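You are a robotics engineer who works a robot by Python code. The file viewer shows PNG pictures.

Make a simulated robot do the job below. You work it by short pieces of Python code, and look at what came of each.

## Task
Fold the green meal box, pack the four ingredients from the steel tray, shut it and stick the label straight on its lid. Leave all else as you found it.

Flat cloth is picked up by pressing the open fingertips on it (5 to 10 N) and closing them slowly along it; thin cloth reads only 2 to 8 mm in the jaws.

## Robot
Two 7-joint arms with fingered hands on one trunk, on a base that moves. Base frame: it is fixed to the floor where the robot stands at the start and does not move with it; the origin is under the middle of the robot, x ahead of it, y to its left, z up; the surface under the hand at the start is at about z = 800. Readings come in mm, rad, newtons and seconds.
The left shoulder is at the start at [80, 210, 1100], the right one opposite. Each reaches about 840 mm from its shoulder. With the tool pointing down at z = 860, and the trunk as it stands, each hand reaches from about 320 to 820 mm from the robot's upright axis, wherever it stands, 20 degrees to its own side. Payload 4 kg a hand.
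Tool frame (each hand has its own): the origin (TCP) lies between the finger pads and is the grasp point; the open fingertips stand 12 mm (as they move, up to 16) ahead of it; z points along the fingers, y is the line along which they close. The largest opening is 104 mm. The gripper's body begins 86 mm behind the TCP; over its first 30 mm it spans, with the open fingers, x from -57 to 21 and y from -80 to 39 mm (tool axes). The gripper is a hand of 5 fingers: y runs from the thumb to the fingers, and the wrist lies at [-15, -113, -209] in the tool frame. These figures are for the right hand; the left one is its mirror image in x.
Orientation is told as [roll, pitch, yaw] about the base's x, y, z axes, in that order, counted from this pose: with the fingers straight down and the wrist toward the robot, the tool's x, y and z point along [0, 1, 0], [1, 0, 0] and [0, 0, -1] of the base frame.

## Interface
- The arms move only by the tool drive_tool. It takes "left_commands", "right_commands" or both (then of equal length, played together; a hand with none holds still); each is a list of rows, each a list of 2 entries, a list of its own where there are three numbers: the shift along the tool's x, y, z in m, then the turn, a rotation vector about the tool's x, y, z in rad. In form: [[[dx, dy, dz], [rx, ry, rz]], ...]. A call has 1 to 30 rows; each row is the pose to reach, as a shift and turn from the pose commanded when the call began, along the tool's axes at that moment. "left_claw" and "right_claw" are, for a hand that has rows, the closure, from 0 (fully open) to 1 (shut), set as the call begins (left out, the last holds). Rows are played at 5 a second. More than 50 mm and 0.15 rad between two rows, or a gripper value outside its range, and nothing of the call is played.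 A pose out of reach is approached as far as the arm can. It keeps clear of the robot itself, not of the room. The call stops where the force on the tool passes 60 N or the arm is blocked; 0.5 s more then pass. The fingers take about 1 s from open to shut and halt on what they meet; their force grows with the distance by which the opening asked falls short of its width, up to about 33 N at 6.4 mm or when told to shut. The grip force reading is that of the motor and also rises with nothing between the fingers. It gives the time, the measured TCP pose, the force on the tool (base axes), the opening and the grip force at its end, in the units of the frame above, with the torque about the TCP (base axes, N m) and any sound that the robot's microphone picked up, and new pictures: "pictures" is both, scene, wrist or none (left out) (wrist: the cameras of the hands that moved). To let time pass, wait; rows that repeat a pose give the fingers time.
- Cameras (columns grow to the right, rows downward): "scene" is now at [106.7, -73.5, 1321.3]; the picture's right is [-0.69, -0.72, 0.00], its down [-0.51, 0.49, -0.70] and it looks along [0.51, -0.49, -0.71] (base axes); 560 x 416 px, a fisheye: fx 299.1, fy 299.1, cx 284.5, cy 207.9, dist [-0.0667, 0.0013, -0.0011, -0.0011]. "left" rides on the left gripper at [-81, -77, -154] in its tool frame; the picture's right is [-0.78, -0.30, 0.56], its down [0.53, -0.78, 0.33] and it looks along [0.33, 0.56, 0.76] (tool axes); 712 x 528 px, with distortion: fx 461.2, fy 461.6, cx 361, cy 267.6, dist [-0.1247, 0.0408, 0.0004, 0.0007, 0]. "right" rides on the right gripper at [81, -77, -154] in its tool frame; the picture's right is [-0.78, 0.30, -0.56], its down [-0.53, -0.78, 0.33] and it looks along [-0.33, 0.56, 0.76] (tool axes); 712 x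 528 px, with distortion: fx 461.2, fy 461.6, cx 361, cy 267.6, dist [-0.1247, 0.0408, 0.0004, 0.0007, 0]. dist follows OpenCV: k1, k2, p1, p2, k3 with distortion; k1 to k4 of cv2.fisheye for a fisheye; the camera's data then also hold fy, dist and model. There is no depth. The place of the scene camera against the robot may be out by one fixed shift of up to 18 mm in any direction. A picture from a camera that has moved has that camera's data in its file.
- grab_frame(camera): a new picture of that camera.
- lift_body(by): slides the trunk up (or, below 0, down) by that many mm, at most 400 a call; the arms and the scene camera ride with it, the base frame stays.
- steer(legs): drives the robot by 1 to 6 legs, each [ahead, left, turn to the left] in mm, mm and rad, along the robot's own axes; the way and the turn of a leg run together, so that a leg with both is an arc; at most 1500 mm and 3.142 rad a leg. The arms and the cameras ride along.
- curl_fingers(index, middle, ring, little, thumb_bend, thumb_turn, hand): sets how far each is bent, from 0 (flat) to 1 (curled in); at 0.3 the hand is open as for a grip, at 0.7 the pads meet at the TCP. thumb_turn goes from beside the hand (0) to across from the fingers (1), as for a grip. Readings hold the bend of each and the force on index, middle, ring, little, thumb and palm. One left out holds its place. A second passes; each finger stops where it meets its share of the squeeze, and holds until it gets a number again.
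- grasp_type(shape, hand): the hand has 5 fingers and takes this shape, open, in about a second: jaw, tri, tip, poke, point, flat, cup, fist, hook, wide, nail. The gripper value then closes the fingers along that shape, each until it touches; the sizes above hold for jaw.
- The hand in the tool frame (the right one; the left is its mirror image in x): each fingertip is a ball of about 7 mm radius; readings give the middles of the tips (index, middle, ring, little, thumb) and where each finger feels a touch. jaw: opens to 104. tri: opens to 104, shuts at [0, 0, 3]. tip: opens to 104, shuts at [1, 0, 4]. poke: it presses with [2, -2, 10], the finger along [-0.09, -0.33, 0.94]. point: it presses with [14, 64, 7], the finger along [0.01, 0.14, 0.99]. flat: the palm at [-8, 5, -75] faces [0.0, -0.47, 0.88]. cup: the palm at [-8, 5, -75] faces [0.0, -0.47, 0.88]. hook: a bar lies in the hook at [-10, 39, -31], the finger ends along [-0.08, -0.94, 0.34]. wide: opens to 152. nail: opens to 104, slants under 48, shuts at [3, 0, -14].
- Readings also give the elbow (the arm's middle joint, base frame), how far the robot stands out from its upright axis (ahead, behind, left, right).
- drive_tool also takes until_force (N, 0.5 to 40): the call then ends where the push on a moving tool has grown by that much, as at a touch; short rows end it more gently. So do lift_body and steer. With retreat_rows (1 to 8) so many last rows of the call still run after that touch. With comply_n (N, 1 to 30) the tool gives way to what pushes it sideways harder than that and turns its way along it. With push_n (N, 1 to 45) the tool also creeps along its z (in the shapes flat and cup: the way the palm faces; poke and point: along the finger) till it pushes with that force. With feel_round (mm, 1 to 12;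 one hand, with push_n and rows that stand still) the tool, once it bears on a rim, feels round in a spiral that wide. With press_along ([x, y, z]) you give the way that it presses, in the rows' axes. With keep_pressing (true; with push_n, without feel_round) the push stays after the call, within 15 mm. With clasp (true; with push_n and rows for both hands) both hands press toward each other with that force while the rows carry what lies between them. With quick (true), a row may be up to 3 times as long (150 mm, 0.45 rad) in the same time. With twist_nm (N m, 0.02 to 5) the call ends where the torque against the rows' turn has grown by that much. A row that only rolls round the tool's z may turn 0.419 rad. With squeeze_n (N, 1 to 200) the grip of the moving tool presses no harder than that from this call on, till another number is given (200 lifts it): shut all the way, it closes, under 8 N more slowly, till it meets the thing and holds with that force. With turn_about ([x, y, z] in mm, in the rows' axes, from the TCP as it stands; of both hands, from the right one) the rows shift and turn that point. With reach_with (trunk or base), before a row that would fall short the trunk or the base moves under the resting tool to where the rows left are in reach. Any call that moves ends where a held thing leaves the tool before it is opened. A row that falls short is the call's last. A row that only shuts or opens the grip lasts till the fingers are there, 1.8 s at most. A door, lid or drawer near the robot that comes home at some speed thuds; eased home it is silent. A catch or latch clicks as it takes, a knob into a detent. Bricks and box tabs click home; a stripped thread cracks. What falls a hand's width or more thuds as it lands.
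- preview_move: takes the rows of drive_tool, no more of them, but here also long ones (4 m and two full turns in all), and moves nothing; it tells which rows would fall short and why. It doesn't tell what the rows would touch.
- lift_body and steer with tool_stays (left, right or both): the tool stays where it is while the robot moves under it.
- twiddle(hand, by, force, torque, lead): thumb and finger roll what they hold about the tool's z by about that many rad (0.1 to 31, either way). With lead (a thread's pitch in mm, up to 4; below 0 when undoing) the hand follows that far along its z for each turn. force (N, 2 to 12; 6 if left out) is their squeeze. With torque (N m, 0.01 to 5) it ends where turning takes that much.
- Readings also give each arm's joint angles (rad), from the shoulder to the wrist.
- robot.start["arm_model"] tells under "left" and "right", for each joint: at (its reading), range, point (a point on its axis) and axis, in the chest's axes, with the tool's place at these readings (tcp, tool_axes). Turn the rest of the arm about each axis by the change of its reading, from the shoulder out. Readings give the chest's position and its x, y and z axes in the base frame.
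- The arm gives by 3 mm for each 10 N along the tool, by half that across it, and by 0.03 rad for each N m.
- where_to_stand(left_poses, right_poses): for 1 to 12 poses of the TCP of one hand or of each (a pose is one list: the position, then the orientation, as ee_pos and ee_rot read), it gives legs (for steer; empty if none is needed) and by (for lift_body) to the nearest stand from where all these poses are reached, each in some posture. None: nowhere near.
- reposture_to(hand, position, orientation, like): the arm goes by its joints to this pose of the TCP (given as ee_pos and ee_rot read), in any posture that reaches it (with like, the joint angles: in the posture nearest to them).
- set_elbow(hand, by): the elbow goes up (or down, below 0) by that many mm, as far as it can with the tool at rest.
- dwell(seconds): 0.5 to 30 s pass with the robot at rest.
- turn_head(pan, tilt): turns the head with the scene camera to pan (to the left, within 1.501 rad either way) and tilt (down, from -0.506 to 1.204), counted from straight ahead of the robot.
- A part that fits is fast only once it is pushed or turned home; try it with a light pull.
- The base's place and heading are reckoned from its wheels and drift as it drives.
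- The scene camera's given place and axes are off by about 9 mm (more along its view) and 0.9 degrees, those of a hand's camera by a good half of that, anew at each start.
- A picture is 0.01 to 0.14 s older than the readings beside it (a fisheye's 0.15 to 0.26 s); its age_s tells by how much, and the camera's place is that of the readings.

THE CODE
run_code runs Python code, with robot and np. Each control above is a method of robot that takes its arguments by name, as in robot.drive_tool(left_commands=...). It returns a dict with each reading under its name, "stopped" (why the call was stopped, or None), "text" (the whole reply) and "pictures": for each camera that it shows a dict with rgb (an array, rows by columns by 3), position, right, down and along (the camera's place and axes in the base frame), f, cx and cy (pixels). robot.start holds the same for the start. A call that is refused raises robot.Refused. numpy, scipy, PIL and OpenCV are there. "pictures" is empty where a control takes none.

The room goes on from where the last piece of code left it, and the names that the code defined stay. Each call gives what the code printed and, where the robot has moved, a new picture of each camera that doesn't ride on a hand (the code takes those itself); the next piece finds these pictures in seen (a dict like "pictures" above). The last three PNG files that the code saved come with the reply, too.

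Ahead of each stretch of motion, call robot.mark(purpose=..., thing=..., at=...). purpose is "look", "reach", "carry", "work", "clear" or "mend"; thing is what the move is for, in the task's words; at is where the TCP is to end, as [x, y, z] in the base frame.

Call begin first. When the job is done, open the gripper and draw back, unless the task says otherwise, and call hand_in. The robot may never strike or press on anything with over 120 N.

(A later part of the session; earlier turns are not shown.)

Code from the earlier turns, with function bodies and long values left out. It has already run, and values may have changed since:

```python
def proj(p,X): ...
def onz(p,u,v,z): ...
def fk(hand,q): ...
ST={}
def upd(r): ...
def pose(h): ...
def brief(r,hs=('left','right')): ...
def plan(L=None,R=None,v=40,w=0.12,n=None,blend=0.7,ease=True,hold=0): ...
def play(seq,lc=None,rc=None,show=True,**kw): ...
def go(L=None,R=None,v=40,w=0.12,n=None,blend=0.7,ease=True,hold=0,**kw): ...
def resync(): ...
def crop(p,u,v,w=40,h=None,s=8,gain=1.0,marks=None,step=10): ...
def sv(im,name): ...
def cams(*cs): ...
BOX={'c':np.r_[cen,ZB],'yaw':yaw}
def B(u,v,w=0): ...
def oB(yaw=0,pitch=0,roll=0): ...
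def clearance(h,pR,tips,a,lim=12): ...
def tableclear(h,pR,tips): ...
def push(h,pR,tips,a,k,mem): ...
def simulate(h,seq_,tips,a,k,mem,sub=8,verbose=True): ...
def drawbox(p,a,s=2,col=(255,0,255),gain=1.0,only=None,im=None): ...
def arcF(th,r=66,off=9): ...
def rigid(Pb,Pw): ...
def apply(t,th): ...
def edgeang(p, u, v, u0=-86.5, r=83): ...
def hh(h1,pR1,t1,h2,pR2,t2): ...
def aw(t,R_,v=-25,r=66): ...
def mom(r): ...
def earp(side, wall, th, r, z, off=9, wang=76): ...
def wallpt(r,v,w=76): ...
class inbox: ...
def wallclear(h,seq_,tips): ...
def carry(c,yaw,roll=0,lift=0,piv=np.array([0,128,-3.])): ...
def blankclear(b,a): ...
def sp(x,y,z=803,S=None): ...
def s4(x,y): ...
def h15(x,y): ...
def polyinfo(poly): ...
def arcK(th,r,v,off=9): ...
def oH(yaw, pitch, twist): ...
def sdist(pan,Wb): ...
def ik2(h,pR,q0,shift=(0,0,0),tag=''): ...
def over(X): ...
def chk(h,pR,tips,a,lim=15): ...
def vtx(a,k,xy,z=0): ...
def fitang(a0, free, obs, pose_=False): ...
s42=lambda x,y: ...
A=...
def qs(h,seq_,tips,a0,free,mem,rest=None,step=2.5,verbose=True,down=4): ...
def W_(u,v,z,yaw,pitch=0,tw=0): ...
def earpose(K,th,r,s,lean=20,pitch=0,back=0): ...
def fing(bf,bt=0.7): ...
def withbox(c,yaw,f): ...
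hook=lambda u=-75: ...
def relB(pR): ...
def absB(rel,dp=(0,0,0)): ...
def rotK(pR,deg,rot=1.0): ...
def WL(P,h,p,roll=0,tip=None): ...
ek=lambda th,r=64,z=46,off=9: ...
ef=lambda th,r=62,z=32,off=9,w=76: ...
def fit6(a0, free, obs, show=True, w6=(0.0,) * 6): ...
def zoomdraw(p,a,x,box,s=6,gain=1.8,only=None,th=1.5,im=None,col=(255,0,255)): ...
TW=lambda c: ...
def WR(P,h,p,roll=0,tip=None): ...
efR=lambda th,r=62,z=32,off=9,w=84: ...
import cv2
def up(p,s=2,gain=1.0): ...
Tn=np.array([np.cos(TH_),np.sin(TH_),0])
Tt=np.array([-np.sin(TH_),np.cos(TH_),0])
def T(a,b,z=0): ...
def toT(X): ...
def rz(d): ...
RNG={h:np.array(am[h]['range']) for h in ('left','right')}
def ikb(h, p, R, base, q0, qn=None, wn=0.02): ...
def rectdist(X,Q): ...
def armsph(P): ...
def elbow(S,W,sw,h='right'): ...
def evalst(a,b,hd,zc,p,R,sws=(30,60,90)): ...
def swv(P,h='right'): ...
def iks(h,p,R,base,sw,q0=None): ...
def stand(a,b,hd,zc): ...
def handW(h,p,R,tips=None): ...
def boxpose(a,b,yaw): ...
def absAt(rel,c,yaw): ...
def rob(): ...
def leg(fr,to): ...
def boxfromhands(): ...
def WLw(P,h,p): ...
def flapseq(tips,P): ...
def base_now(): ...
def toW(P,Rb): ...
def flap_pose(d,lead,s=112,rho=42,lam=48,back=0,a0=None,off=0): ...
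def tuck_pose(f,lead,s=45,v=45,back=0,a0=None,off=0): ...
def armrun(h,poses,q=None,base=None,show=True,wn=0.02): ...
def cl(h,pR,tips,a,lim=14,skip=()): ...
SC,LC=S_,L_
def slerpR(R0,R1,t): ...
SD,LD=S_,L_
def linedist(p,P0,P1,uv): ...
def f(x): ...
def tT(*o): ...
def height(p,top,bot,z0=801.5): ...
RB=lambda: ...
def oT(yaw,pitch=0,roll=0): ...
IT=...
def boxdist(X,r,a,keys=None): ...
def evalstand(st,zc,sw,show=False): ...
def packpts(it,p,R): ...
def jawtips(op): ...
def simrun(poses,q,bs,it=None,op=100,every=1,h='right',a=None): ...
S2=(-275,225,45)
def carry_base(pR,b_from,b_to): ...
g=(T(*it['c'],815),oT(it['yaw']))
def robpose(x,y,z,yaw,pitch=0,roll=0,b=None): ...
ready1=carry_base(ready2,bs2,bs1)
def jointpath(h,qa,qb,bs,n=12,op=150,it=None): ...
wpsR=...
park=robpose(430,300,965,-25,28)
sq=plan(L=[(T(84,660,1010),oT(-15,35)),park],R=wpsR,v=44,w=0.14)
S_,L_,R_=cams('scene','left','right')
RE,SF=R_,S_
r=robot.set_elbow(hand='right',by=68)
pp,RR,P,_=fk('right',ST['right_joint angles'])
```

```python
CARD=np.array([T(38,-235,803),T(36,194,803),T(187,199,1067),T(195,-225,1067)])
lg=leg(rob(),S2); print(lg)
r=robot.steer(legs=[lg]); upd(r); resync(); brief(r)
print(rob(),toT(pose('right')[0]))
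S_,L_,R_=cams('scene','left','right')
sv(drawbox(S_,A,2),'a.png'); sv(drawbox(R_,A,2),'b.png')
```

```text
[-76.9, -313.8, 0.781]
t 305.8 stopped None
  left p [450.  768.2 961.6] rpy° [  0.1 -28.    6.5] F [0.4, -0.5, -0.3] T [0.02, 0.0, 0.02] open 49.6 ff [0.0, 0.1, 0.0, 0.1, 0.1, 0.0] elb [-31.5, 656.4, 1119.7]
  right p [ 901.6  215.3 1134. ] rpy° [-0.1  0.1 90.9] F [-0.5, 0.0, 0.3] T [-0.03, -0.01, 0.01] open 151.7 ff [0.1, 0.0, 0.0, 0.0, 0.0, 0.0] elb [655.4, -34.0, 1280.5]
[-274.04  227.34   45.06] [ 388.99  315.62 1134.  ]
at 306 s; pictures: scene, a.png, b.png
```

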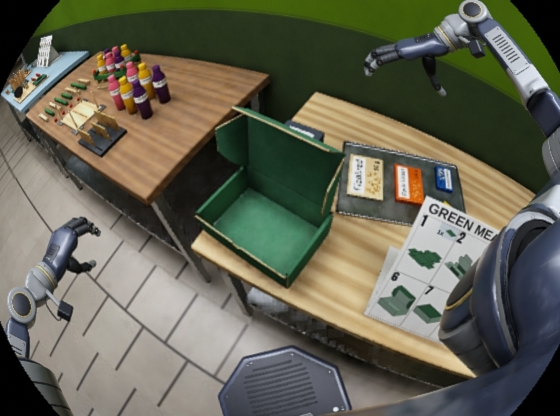

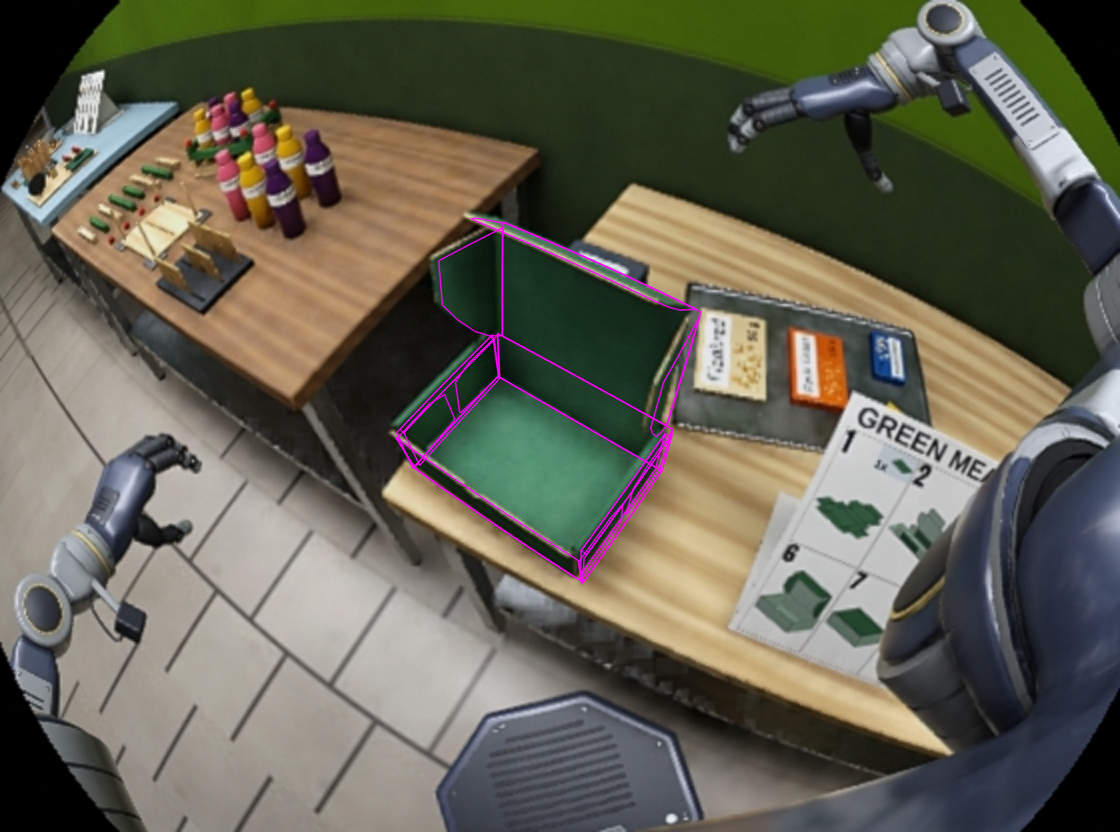

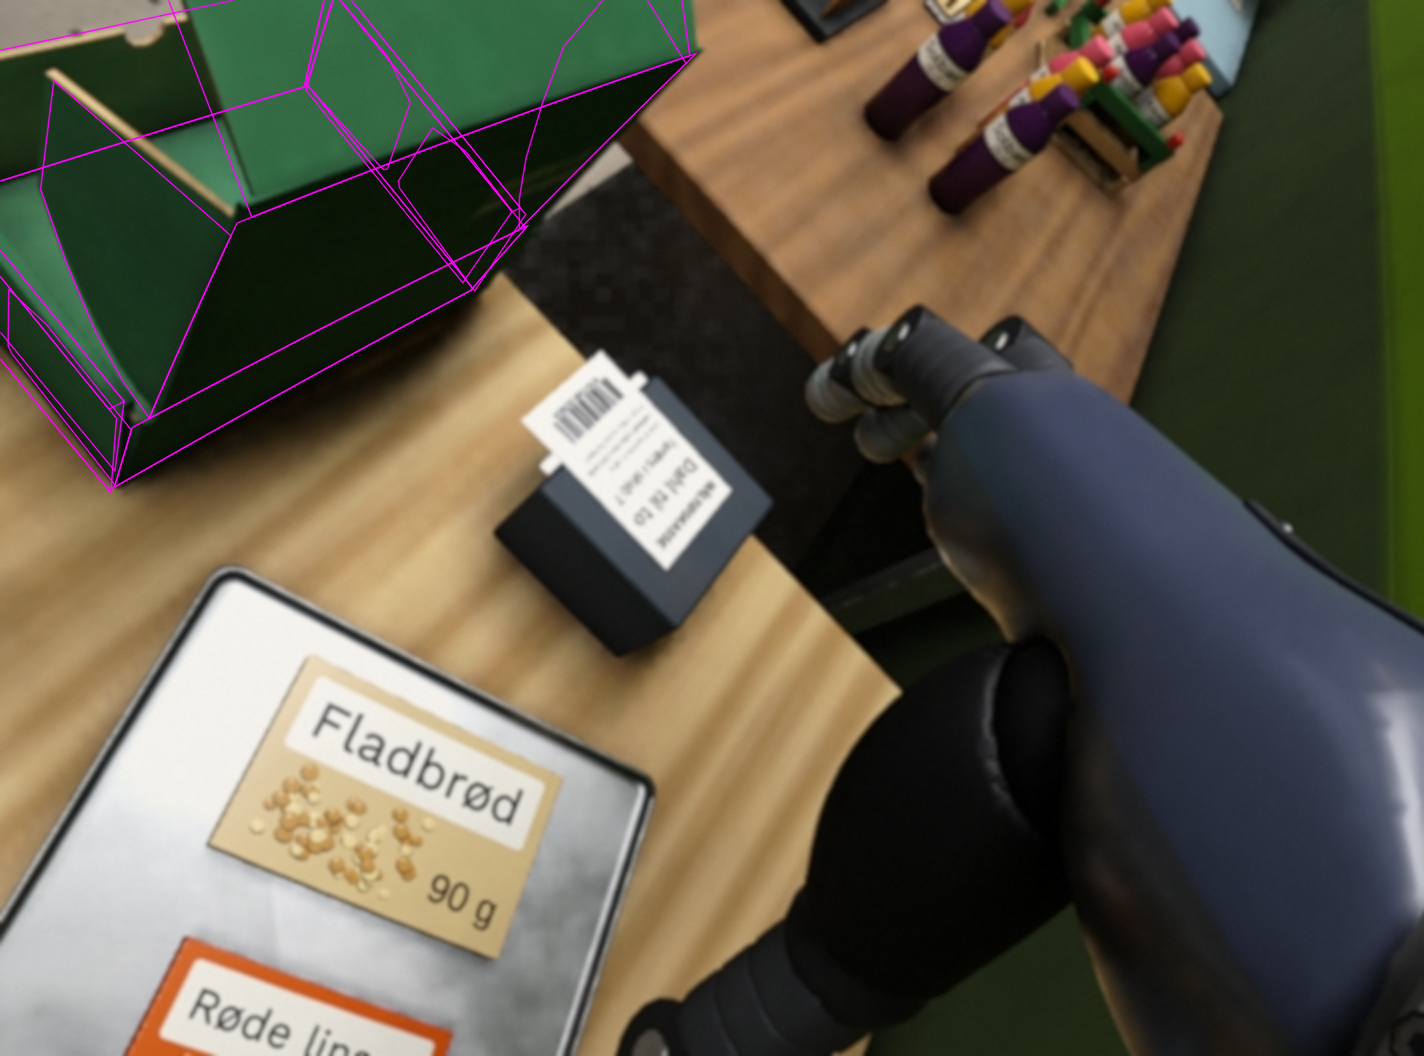

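```python
RF,SG=R_,S_
pp,RR,P,_=fk('right',ST['right_joint angles']); print(ST['right_joint angles'],'swivel',swv(P),toT(ST['right_elbow']))
Q=np.array([toT(onz(R_,u/2,v/2,815.5)) for u,v in [(311,656),(563,776),(497,958),(208,845)]]); print('beige',Q[:,:2].round(1).tolist(),Q.mean(0).round(1),np.linalg.norm(np.roll(Q,-1,0)-Q,axis=1).round(1))
print('dir',np.degrees(np.arctan2(*(Q[1]+Q[2]-Q[0]-Q[3])[1::-1])))
print('rim',[toT(onz(R_,u/2,v/2,811)).round(1) for u,v in [(260,578),(440,672),(630,770)]])
print('orange',[toT(onz(R_,u/2,v/2,822)).round(1) for u,v in [(187,938),(452,1031)]])
print('label',[toT(onz(R_,u/2,v/2,874.3)).round(1) for u,v in [(601,350),(733,490),(667,570),(521,419)]])
print('card TL',toT(onz(S_,852/2,391/2,1066)).round(0),'BL',toT(onz(S_,729/2,628/2,803)).round(0),'tab NL',toT(onz(S_,383/2,492/2,799.5)).round(0))
print('beige scene',[toT(onz(S_,u/2,v/2,815.5)).round(0) for u,v in [(703,310),(767,317),(767,400),(694,391)]])
sv(crop(R_,200,380,140,110,s=5,gain=1.0,step=20),'a.png')
```

```text
[1.141, 1.677, -1.384, 0.983, 2.15, -1.517, -1.138] swivel 83.43323469472907 [ 208.32   15.42 1280.5 ]
beige [[315.1, 364.9], [456.2, 410.9], [486.0, 316.0], [344.0, 270.1]] [400.3 340.5 815.5] [148.4  99.5 149.3  99.1]
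dir 17.971215070652036
rim [array([269.1, 376.9, 811. ]), array([368.1, 407.5, 811. ]), array([487.4, 443.3, 811. ])]
orange [array([364.9, 236.4, 822. ]), array([486.7, 275.9, 822. ])]
label [array([301.3, 593.2, 874.3]), array([417. , 594. , 874.3]), array([416.4, 516.7, 874.3]), array([301. , 516.6, 874.3])]
card TL [ 189.  210. 1066.] BL [ 40. 202. 803.] tab NL [-10. 642. 800.]
beige scene [array([455., 409., 816.]), array([496., 317., 816.]), array([345., 271., 816.]), array([308., 366., 816.])]
at 306 s; pictures: a.png
```

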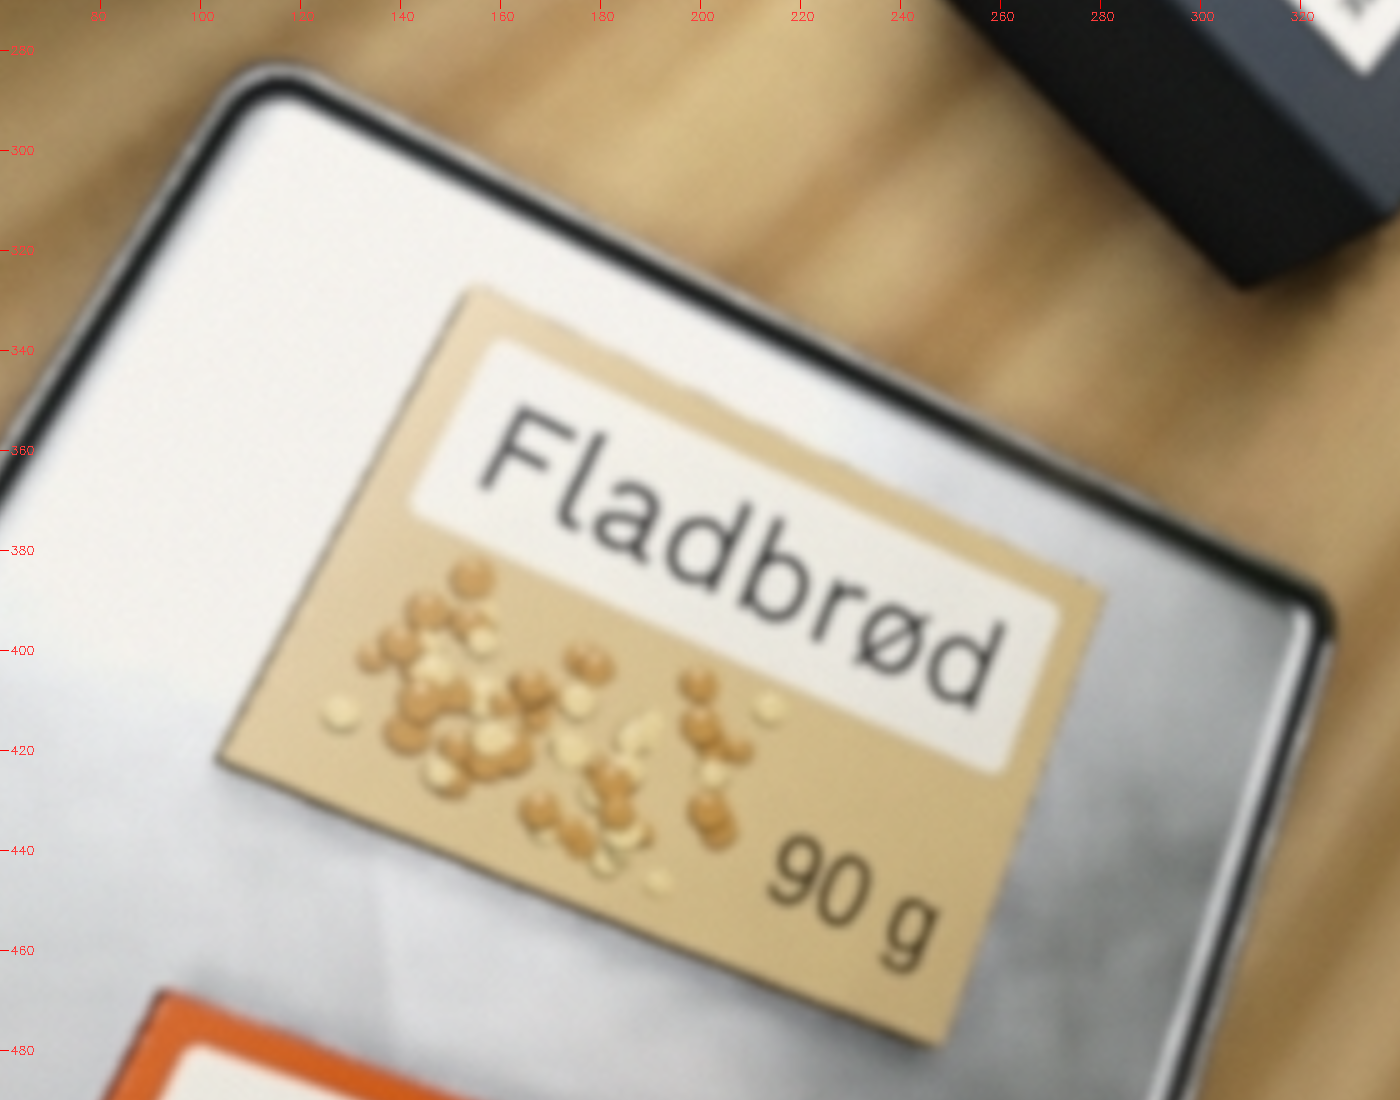

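```python
dT=1.5*Tn+7.5*Tt
CARD=CARD+dT+np.array([0,0,0]); CARD[1]+=1*Tt; CARD[2]+=2*Tt
BOX['c']=BOX['c']+dT
obs=[(S_,'base',(-86.5,-128),583/2,579/2),(S_,'base',(-86.5,128),411/2,464/2),(S_,'F',(-83,125),395/2,431/2),(S_,'F',(-83,-125),577/2,557/2),(S_,'lid',(168.5,-117),699/2,309/2),(S_,'base',(85,119.5),498/2,376/2),
     (R_,'lid',(168.5,-117),237/2,205/2),(R_,'lid',(168.5,117),700/2,50/2),(R_,'base',(86.5,-128),115/2,486/2),(R_,'base',(86.5,128),478/2,288/2),(R_,'dR',(136,-73),52/2,72/2)]
a=fitang(A,['F','K','lid','dR'],obs,pose_=True); print(toT(BOX['c']),BOX['yaw']+13.6)
A.update({k_:float(v) for k_,v in a.items()}); Apk=dict(A)
for n in IT: IT[n]['c']=(IT[n]['c'][0]+1.5,IT[n]['c'][1]+7.5)
IT['beige'].update(c=(400.3,340.5),yaw=108.0,L=149,W=99)
it=IT['beige']; bs2=base_now()
for z in (1000,950,900,860,815):
    o=[]
    for sw in (60,75,90,105,115):
        q,e1,e2,P=iks('right',T(*it['c'],z),oT(108),bs2,sw); X,r_=armsph(P); o.append((sw,round((rectdist(X,CARD)-r_).min()),round(P[3][2]),round(e1)))
    print(z,o,'L',round(np.linalg.norm(P[5]-P[1])))
```

```text
{'F': 87.3, 'K': 85.5, 'lid': -1.9, 'dR': 84.4} [-0.71 -3.5  -0.5 ] res [-2.2  0.   0.  -0.4 -0.   0.2 -0.9 -0.9 -1.8  1.1  1.1  0.3  0.3  1.5 -1.3 -1.  -0.4  0.   0.2  0.5  0.   0.1]
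[114.42 497.78 803.  ] -5.976935668232931
1000 [(60, 39, 1160, 0), (75, 73, 1194, 0), (90, 110, 1231, 0), (105, 143, 1268, 0), (115, 163, 1291, 0)] L 530
950 [(60, 17, 1139, 0), (75, 50, 1171, 0), (90, 85, 1206, 0), (105, 118, 1241, 0), (115, 136, 1262, 0)] L 536
900 [(60, -1, 1121, 0), (75, 28, 1150, 0), (90, 60, 1181, 0), (105, 89, 1212, 0), (115, 106, 1232, 0)] L 547
860 [(60, -13, 1108, 0), (75, 12, 1134, 0), (90, 39, 1161, 0), (105, 65, 1188, 0), (115, 80, 1205, 0)] L 559
815 [(60, -23, 1098, 0), (75, -4, 1117, 0), (90, 16, 1138, 0), (105, 36, 1159, 0), (115, 48, 1172, 0)] L 575
at 306 s; pictures: none, as the robot has not moved
```

```python
def armstate(h='right'):
    bs=base_now(); pp,RR,P,_=fk(h,ST[h+'_joint angles']); P=P@rz(bs[2]).T+[bs[0],bs[1],bs[3]]; X,r_=armsph(P)
    print('q',np.round(ST[h+'_joint angles'],2),'swivel',round(swv(P,h),1),'elbow',toT(ST[h+'_elbow']).round(0),'card',round((rectdist(X,CARD)-r_).min()),'box',boxdist(X,r_,A),'chest z',bs[3])
r=go(R=[(T(*it['c'],960),oT(108))],v=44,rc=0.276)
armstate(); print(ST['right_fingertips'])
```

```text
! right off by [-0.2 -1.4 -2.7]
t 307.5 stopped None
  right p [918.2 235.4 957.3] rpy° [ 0.  -0.2 94.2] F [-0.8, -0.8, -0.1] T [-0.01, -0.01, 0.0] open 108.4 ff [0.0, 0.0, 0.0, 0.0, 0.0, 0.1] elb [666.8, -2.7, 1193.9]
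  | right joints allow a turn about the tool's z of: [3.84, -0.698]
q [ 1.03  1.37 -1.51  0.84  2.02 -1.32 -1.39] swivel 82.4 elbow [ 212.   49. 1194.] card 73 box (229, 'lid') chest z 1252.0
[[6.4, 61.0, 1.6], [-11.3, 61.4, 2.2], [-28.4, 62.9, -1.1], [-42.0, 55.6, -18.2], [0.2, -60.6, 1.4]]
at 308 s; pictures: scene
```

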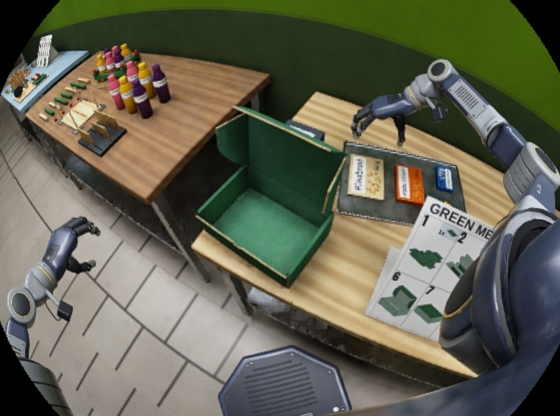

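```python
r=robot.set_elbow(hand='right',by=76); upd(r); brief(r,('right',)); armstate()
S_,R_=cams('scene','right')
sv(up(S_),'a.png'); sv(up(R_),'b.png')
```

```text
t 308.9 stopped None
  right p [918.9 235.1 958.4] rpy° [ 0.  -0.1 94.2] F [0.0, -1.0, 0.3] T [-0.03, 0.02, -0.01] open 109.1 ff [0.1, 0.1, 0.0, 0.1, 0.0, 0.0] elb [681.1, 4.5, 1267.8]
q [ 0.98  1.6  -2.02  0.84  2.6  -1.16 -1.55] swivel 114.7 elbow [ 224.   59. 1268.] card 143 box (240, 'lid') chest z 1250.1
at 309 s; pictures: scene, a.png, b.png
```

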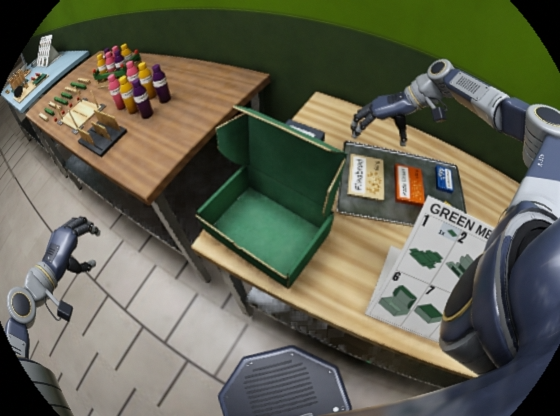

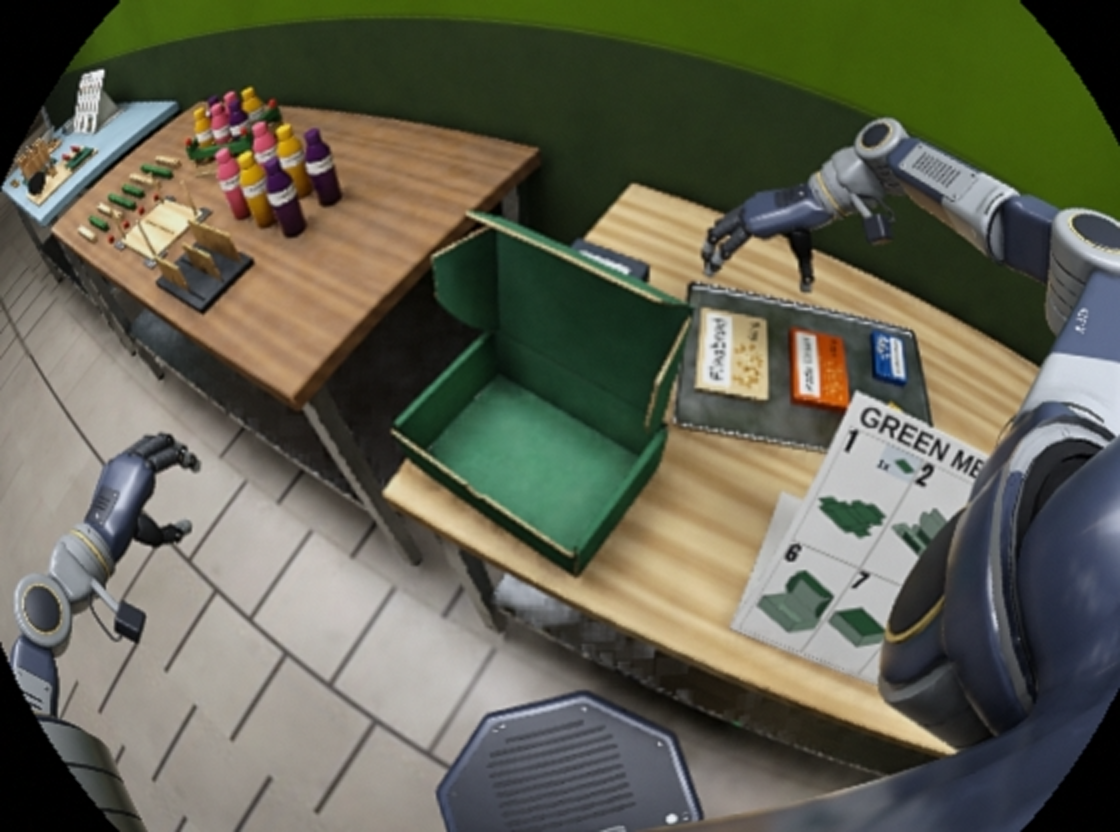

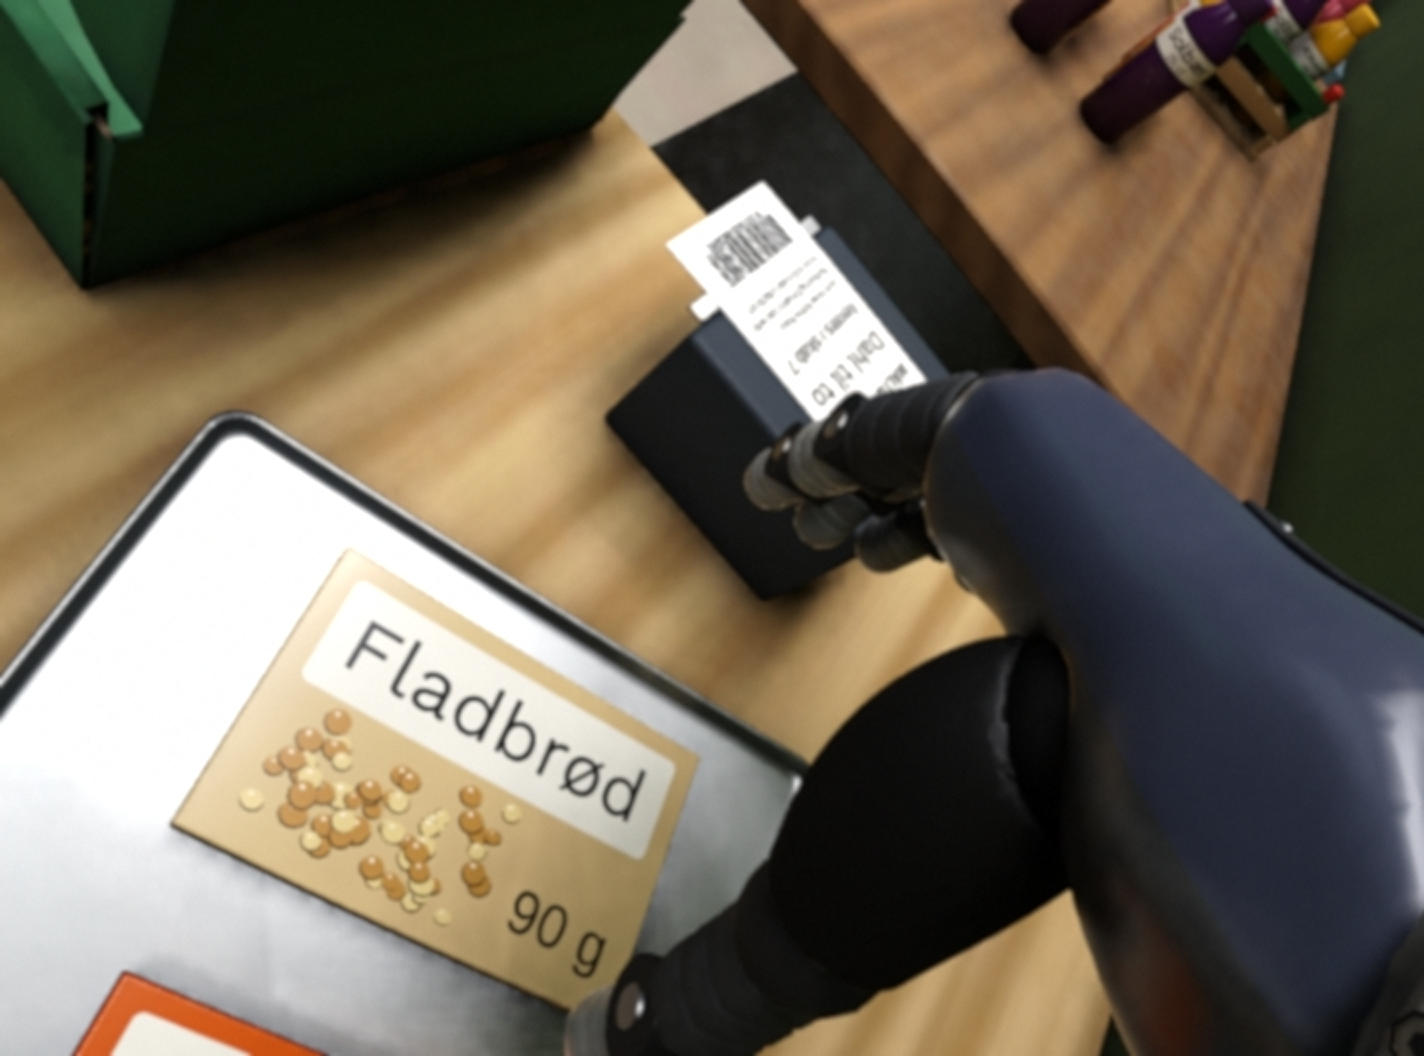

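```python
for a_,b_ in [((347,548),(311,656)),((699,757),(563,776)),((172,823),(208,845))]: print(tT((R_,a_[0]/2,a_[1]/2),(RF,b_[0]/2,b_[1]/2)))
Q=np.array([toT(onz(R_,u/2,v/2,815.5)) for u,v in [(347,548),(699,757),(172,823)]]); print(Q.round(1),(Q[1]+Q[2])/2,np.degrees(np.arctan2(*(Q[1]-Q[0])[1::-1])))
print('rim',[toT(onz(R_,u/2,v/2,811)).round(1) for u,v in [(400,515),(600,645)]])
```

```text
(array([314.9, 359.7, 830.6]), array([0.9, 0.9]))
(array([456.5, 412.3, 812.5]), array([0.5, 0.5]))
(array([342.8, 267.1, 849.5]), array([0.5, 0.5]))
[[312.4 365.4 815.5]
 [455.  410.9 815.5]
 [342.3 271.  815.5]] [398.64 340.96 815.5 ] 17.679553363998814
rim [array([314.1, 390.1, 811. ]), array([398.2, 414.8, 811. ])]
at 309 s; pictures: none, as the robot has not moved
```

```python
it['c']=(399.3,340.8); it['yaw']=107.8
Rg=oT(it['yaw']); pg=T(*it['c'],0)+3*Rg[:,0]
r=go(R=[(pg+[0,0,834],Rg)],v=36); armstate()
print(toT(pose('right')[0])-toT(pg))
```

```text
! right off by [-0.6 -3.5  1. ]
t 310.4 stopped None
  right p [913.9 233.6 835. ] rpy° [ 0.1 -0.2 94.2] F [-0.2, 0.4, -0.7] T [-0.02, -0.03, 0.0] open 109.1 ff [0.0, 0.0, 0.1, 0.1, 0.0, 0.1] elb [681.2, 32.2, 1171.8]
  | right joints allow a turn about the tool's z of: [0.873, -0.349]
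q [ 0.91  1.28 -1.92  0.6   2.41 -1.11 -1.7 ] swivel 104.0 elbow [ 218.   86. 1172.] card 50 box (193, 'lid') chest z 1253.0
[  0.2   -3.59 835.  ]
at 310 s; pictures: scene
```

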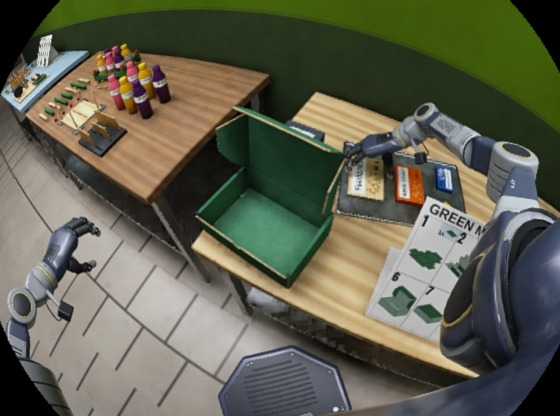

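```python
R_,=cams('right')
print(ST['robot x, y, heading'],ST['chest position'])
Q=np.array([toT(onz(R_,u/2,v/2,815.5)) for u,v in [(0,0)]])
im=up(R_)
def drawT(im,p,pts,s=2,col=(255,0,255),closed=True):
    U=np.array([np.ravel(proj(p,x)) for x in pts])*s+ (s-1)/2
    cv2.polylines(im,[U.round().astype(np.int32)],closed,col,1,cv2.LINE_AA); return im
def packcorn(it,z):
    R=oT(it['yaw']); c=T(*it['c'],z); return [c+sx*it['L']/2*R[:,0]+sy*it['W']/2*R[:,1] for sx,sy in ((1,1),(-1,1),(-1,-1),(1,-1))]
drawT(im,R_,packcorn(it,815.5))
p,R=pose('right')
for t in ST['right_fingertips']:
    X=p+R@np.array(t); U=np.ravel(proj(R_,X))*2; cv2.circle(im,tuple(U.round().astype(int)),4,(0,255,0),-1)
    X[2]=811; U=np.ravel(proj(R_,X))*2; cv2.circle(im,tuple(U.round().astype(int)),4,(255,0,0),-1)
sv(im,'a.png')
```

```text
[236.5, 285.2, 0.547] [239.7, 286.6, 1253.0]
at 310 s; pictures: a.png
```

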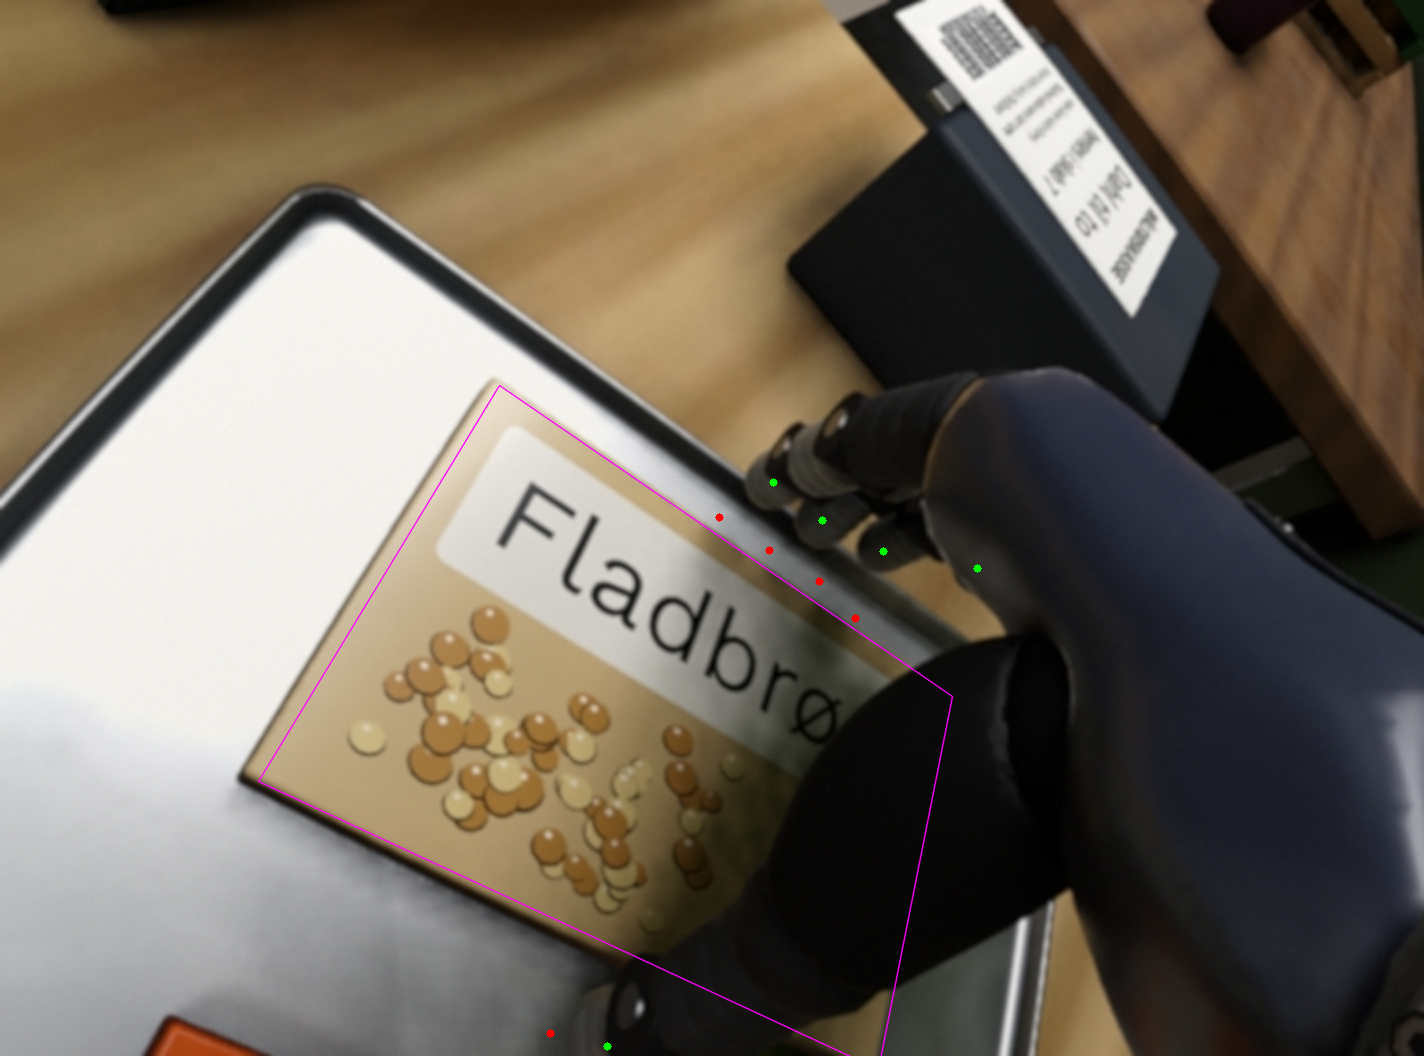

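```python
resync(); p,R=pose('right')
p1=p+3.5*Rg[:,1]; 
seq={'right':[(np.r_[p1[:2],z],Rg) for z in (828,822,817,813,810,807)]}
r=play(seq,until_force=4); armstate(); print(toT(pose('right')[0])-toT(pg))
```

```text
! right off by [1.4 2.5 6.9]
t 312.3 stopped stopped in row 6 (right hand): the force on the tool changed by as much as was asked; the commanded pose now lies on the row's line, as far along as the tool got
  right p [915.  239.6 813.9] rpy° [ 0.  -0.3 94.2] F [0.4, 0.3, 0.9] T [0.04, 0.0, -0.02] open 109.5 ff [0.0, 0.7, 0.1, 0.1, 0.1, 0.1] elb [680.4, 45.1, 1156.8]
  | right_touch: [-, [-8.2, 65.4, 9.4], -, -, -]
  | right joints allow a turn about the tool's z of: [0.873, -0.175]
  | stopped in row 6 (right hand): the force on the tool changed by as much as was asked; the commanded pose now lies on the row's line, as far along as the tool got
q [ 0.87  1.23 -1.89  0.52  2.4  -1.11 -1.74] swivel 102.4 elbow [ 214.   98. 1157.] card 34 box (183, 'lid') chest z 1253.0
[ -0.14   2.5  813.9 ]
at 312 s; pictures: scene
```

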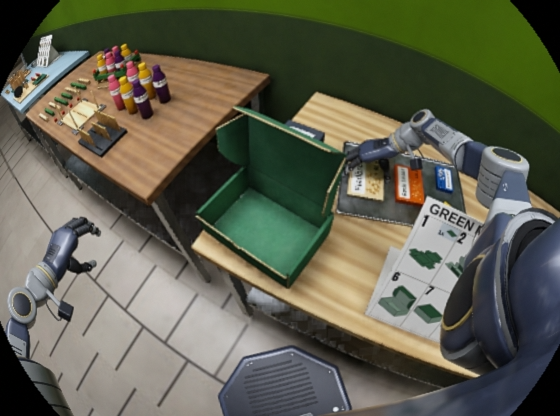

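```python
resync()
r=robot.drive_tool(right_commands=[[[0,0,0],[0,0,0]]],right_claw=0.6,squeeze_n=15); upd(r); resync(); brief(r,('right',)); armstate()
print(r['right_fingertips'])
R_,=cams('right'); sv(up(R_),'a.png')
```

```text
t 313.2 stopped None
  right p [914.1 239.6 814.7] rpy° [-0.2 -0.5 94.4] F [0.2, 0.1, 4.2] T [0.32, -0.04, 0.02] open 89.3 ff [6.0, 5.6, 1.6, 0.0, 8.7, 0.1] elb [680.8, 39.7, 1158.0]
  | left_mean force: [0.1, -0.11, 0.2]
  | right_mean force: [-0.12, 0.69, 3.08]
  | right_touch: [[4.9, 46.9, 0.7], [-8.2, 53.3, 8.9], [-27.2, 46.6, -0.5], -, [-1.0, -53.1, -2.1]]
  | right joints allow a turn about the tool's z of: [0.873, -0.175]
q [ 0.87  1.23 -1.89  0.53  2.4  -1.11 -1.74] swivel 102.3 elbow [ 216.   93. 1158.] card 35 box (183, 'lid') chest z 1253.3
[[6.1, 51.6, 3.8], [-10.5, 52.3, 4.1], [-28.0, 52.3, 0.2], [-42.6, 47.1, -13.3], [-0.3, -59.8, 1.3]]
at 313 s; pictures: scene, a.png
```

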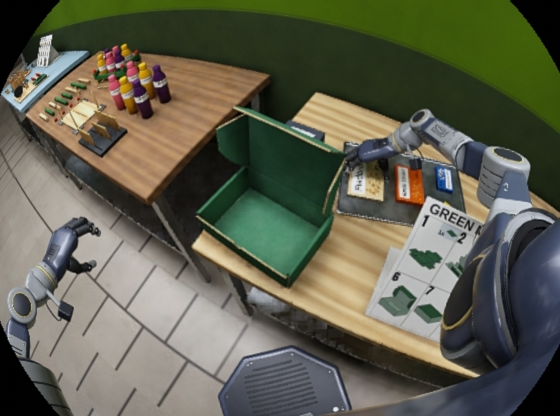

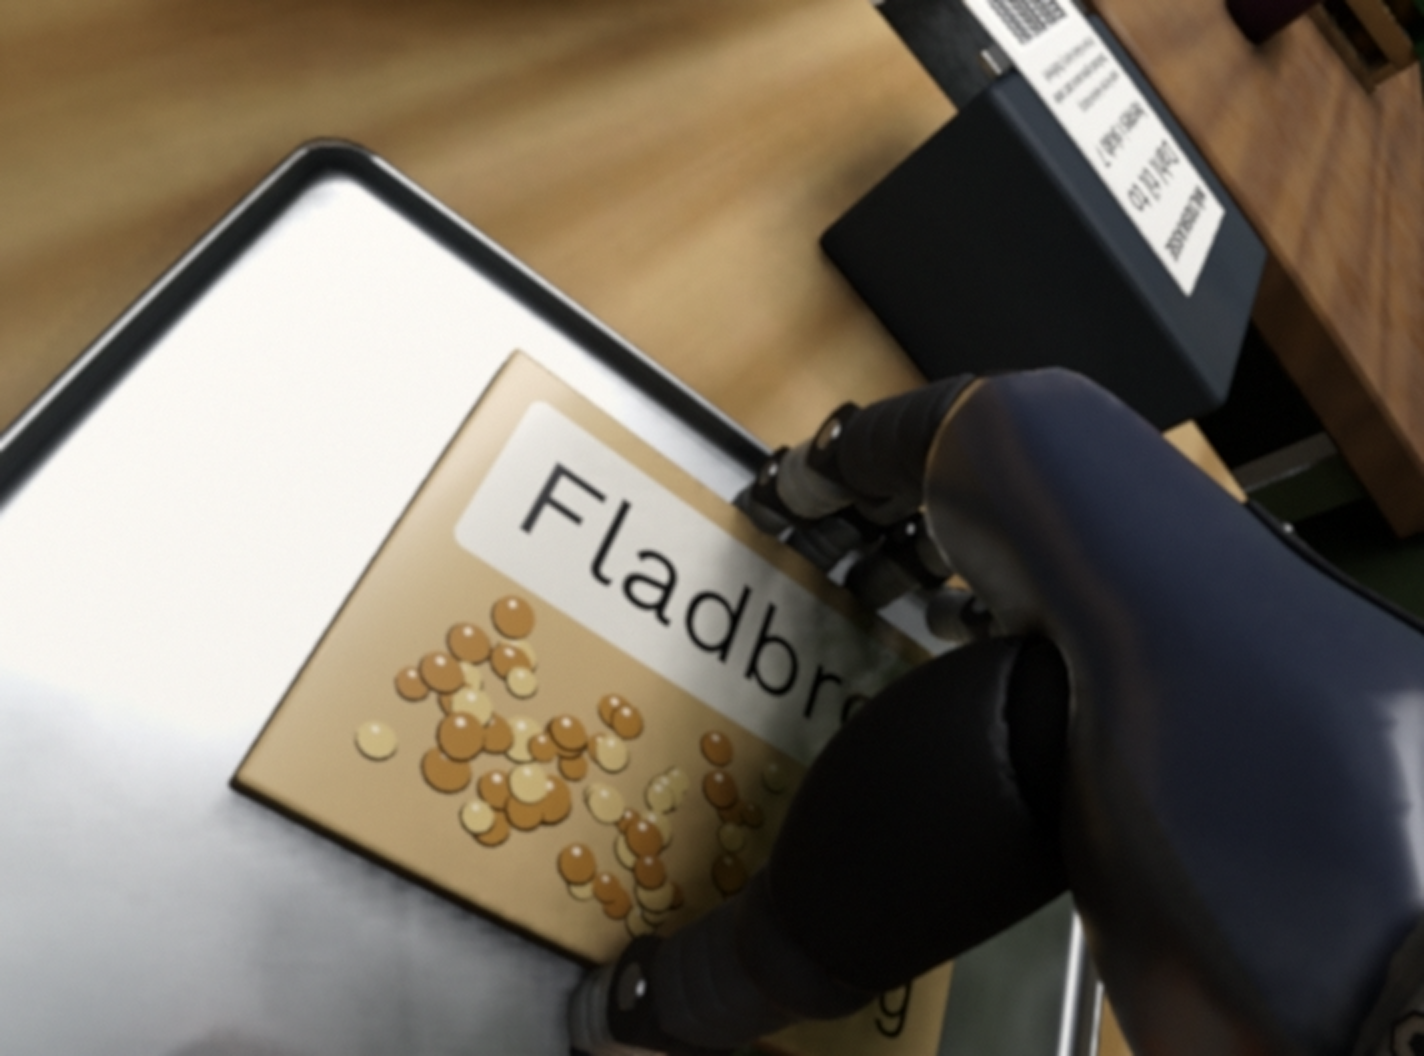

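```python
RNG['right'][1,1]=1.745+0.03
bs2=base_now()
def swtab(poses,sws=(45,60,75,90,105),bs=None):
    for nm,(p,R) in poses.items():
        o=[]
        for sw in sws:
            q,e1,e2,P=iks('right',p,R,bs or bs2,sw); X,r_=armsph(P); o.append((round(swv(P)),round((rectdist(X,CARD)-r_).min()),boxdist(X,r_,A)[0],round(e1),'q7 %.2f q6 %.2f'%(q[6],q[5])))
        print(nm,o)
swtab({'box':(B(0,0,12),oB(0)),'box60':(B(0,0,60),oB(0)),'box120':(B(0,0,120),oB(0)),'front':(T(25,380,1010),oT(0)),'gap':(T(190,265,1105),oT(50))})
```

```text
box [(45, 3, 36, 0, 'q7 1.90 q6 -1.79'), (60, -5, 15, 0, 'q7 2.07 q6 -1.76'), (75, 9, 8, 0, 'q7 2.23 q6 -1.70'), (90, 50, 4, 0, 'q7 2.37 q6 -1.60'), (105, 103, 6, 0, 'q7 2.49 q6 -1.48')]
box60 [(45, 1, 32, 0, 'q7 1.85 q6 -1.92'), (60, -5, 20, 0, 'q7 2.04 q6 -1.88'), (75, 14, 16, 0, 'q7 2.21 q6 -1.80'), (90, 65, 10, 0, 'q7 2.35 q6 -1.69'), (105, 121, 24, 0, 'q7 2.47 q6 -1.55')]
box120 [(68, 12, 20, 0, 'q7 2.10 q6 -1.98'), (68, 13, 20, 0, 'q7 2.10 q6 -1.98'), (75, 32, 20, 0, 'q7 2.18 q6 -1.93'), (90, 89, 34, 0, 'q7 2.32 q6 -1.80'), (105, 144, 59, 0, 'q7 2.43 q6 -1.64')]
front [(98, 162, 134, 0, 'q7 2.76 q6 -1.98'), (98, 162, 134, 0, 'q7 2.76 q6 -1.98'), (98, 162, 134, 0, 'q7 2.76 q6 -1.98'), (98, 162, 134, 0, 'q7 2.76 q6 -1.98'), (105, 186, 152, 0, 'q7 2.79 q6 -1.88')]
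gap [(45, 26, 260, 0, 'q7 0.37 q6 -1.81'), (60, 66, 260, 0, 'q7 0.44 q6 -1.58'), (75, 125, 260, 0, 'q7 0.48 q6 -1.35'), (90, 195, 260, 0, 'q7 0.50 q6 -1.11'), (94, 208, 260, 0, 'q7 0.50 q6 -1.05')]
at 313 s; pictures: none, as the robot has not moved
```

```python
def swtab2(p,R,bs,sws=(75,85,95,105,115)):
    o=[]
    for sw in sws:
        q,e1,e2,P=iks('right',p,R,bs,sw); X,r_=armsph(P); o.append((round(swv(P)),round((rectdist(X,CARD)-r_).min()),boxdist(X,r_,A)))
    return o,round(np.linalg.norm(P[5]-P[1]))
print('now   ',swtab2(B(-5,25,12),oB(0),bs2))
print('now +8',swtab2(B(-5,22,12),oB(8),bs2))
for st,zc in [((-275,160,45),1253),((-275,160,52),1253),((-275,227,35),1253),((-300,200,40),1253),((-275,227,45),1300)]:
    b_=stand(*st,zc); print(st,zc,swtab2(B(-5,20,12),oB(0),b_))
    o=IT['orange']; print('    orange',swtab2(T(*o['c'],814),oT(o['yaw']),b_,(90,105)))
    o=IT['blue']; print('    blue',swtab2(T(*o['c'],814),oT(o['yaw']),b_,(90,105)))
    o=IT['yellow']; print('    yellow',swtab2(T(*o['c'],814),oT(o['yaw']),b_,(90,105)))
```

```text
now    ([(75, 31, (7, 'dR')), (85, 52, (5, 'tuck')), (95, 82, (1, 'tuck')), (105, 114, (7, 'tuck')), (115, 145, (22, 'tuck'))], 451)
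now +8 ([(75, 14, (9, 'dR')), (85, 39, (7, 'tuck')), (95, 71, (0, 'tuck')), (105, 107, (6, 'tuck')), (115, 139, (19, 'tuck'))], 435)
(-275, 160, 45) 1253 ([(75, 44, (32, 'dR')), (85, 56, (35, 'tuck')), (95, 76, (32, 'tuck')), (105, 101, (34, 'tuck')), (115, 129, (43, 'tuck'))], 508)
    orange ([(90, 10, (114, 'lid')), (105, 29, (114, 'lid'))], 574)
    blue ([(90, 3, (310, 'lid')), (105, 29, (311, 'lid'))], 544)
    yellow ([(90, -13, (363, 'tuck')), (105, 11, (363, 'tuck'))], 536)
(-275, 160, 52) 1253 ([(75, 32, (18, 'dR')), (85, 49, (19, 'tuck')), (95, 75, (15, 'tuck')), (105, 104, (20, 'tuck')), (115, 133, (30, 'tuck'))], 484)
    orange ([(136, 12, (57, 'dR')), (136, 12, (57, 'dR'))], 454)
    blue ([(90, 2, (309, 'lid')), (105, 30, (310, 'lid'))], 536)
    yellow ([(90, -14, (338, 'tuck')), (105, 10, (338, 'tuck'))], 534)
(-275, 227, 35) 1253 ([(75, 39, (28, 'dR')), (85, 53, (31, 'tuck')), (95, 76, (26, 'tuck')), (105, 104, (29, 'tuck')), (115, 135, (38, 'tuck'))], 482)
    orange ([(90, 4, (106, 'lid')), (105, 21, (107, 'lid'))], 576)
    blue ([(90, -3, (298, 'lid')), (105, 18, (299, 'lid'))], 562)
    yellow ([(90, -16, (345, 'tuck')), (105, 3, (346, 'tuck'))], 561)
(-300, 200, 40) 1253 ([(75, 50, (38, 'dR')), (85, 61, (41, 'dR')), (95, 80, (38, 'tuck')), (105, 106, (40, 'tuck')), (115, 134, (48, 'tuck'))], 494)
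    orange ([(90, -4, (94, 'lid')), (105, 6, (95, 'lid'))], 592)
    blue ([(90, -4, (293, 'lid')), (105, 13, (293, 'lid'))], 575)
    yellow ([(90, -16, (355, 'tuck')), (105, 1, (356, 'tuck'))], 571)
(-275, 227, 45) 1300 ([(75, 50, (27, 'tuck')), (85, 71, (17, 'tuck')), (95, 99, (17, 'tuck')), (105, 131, (23, 'tuck')), (115, 163, (35, 'tuck'))], 475)
    orange ([(90, 24, (107, 'lid')), (105, 42, (109, 'lid'))], 569)
    blue ([(90, 15, (289, 'lid')), (105, 34, (291, 'lid'))], 569)
    yellow ([(90, 1, (324, 'tuck')), (105, 16, (326, 'tuck'))], 575)
at 313 s; pictures: none, as the robot has not moved
```

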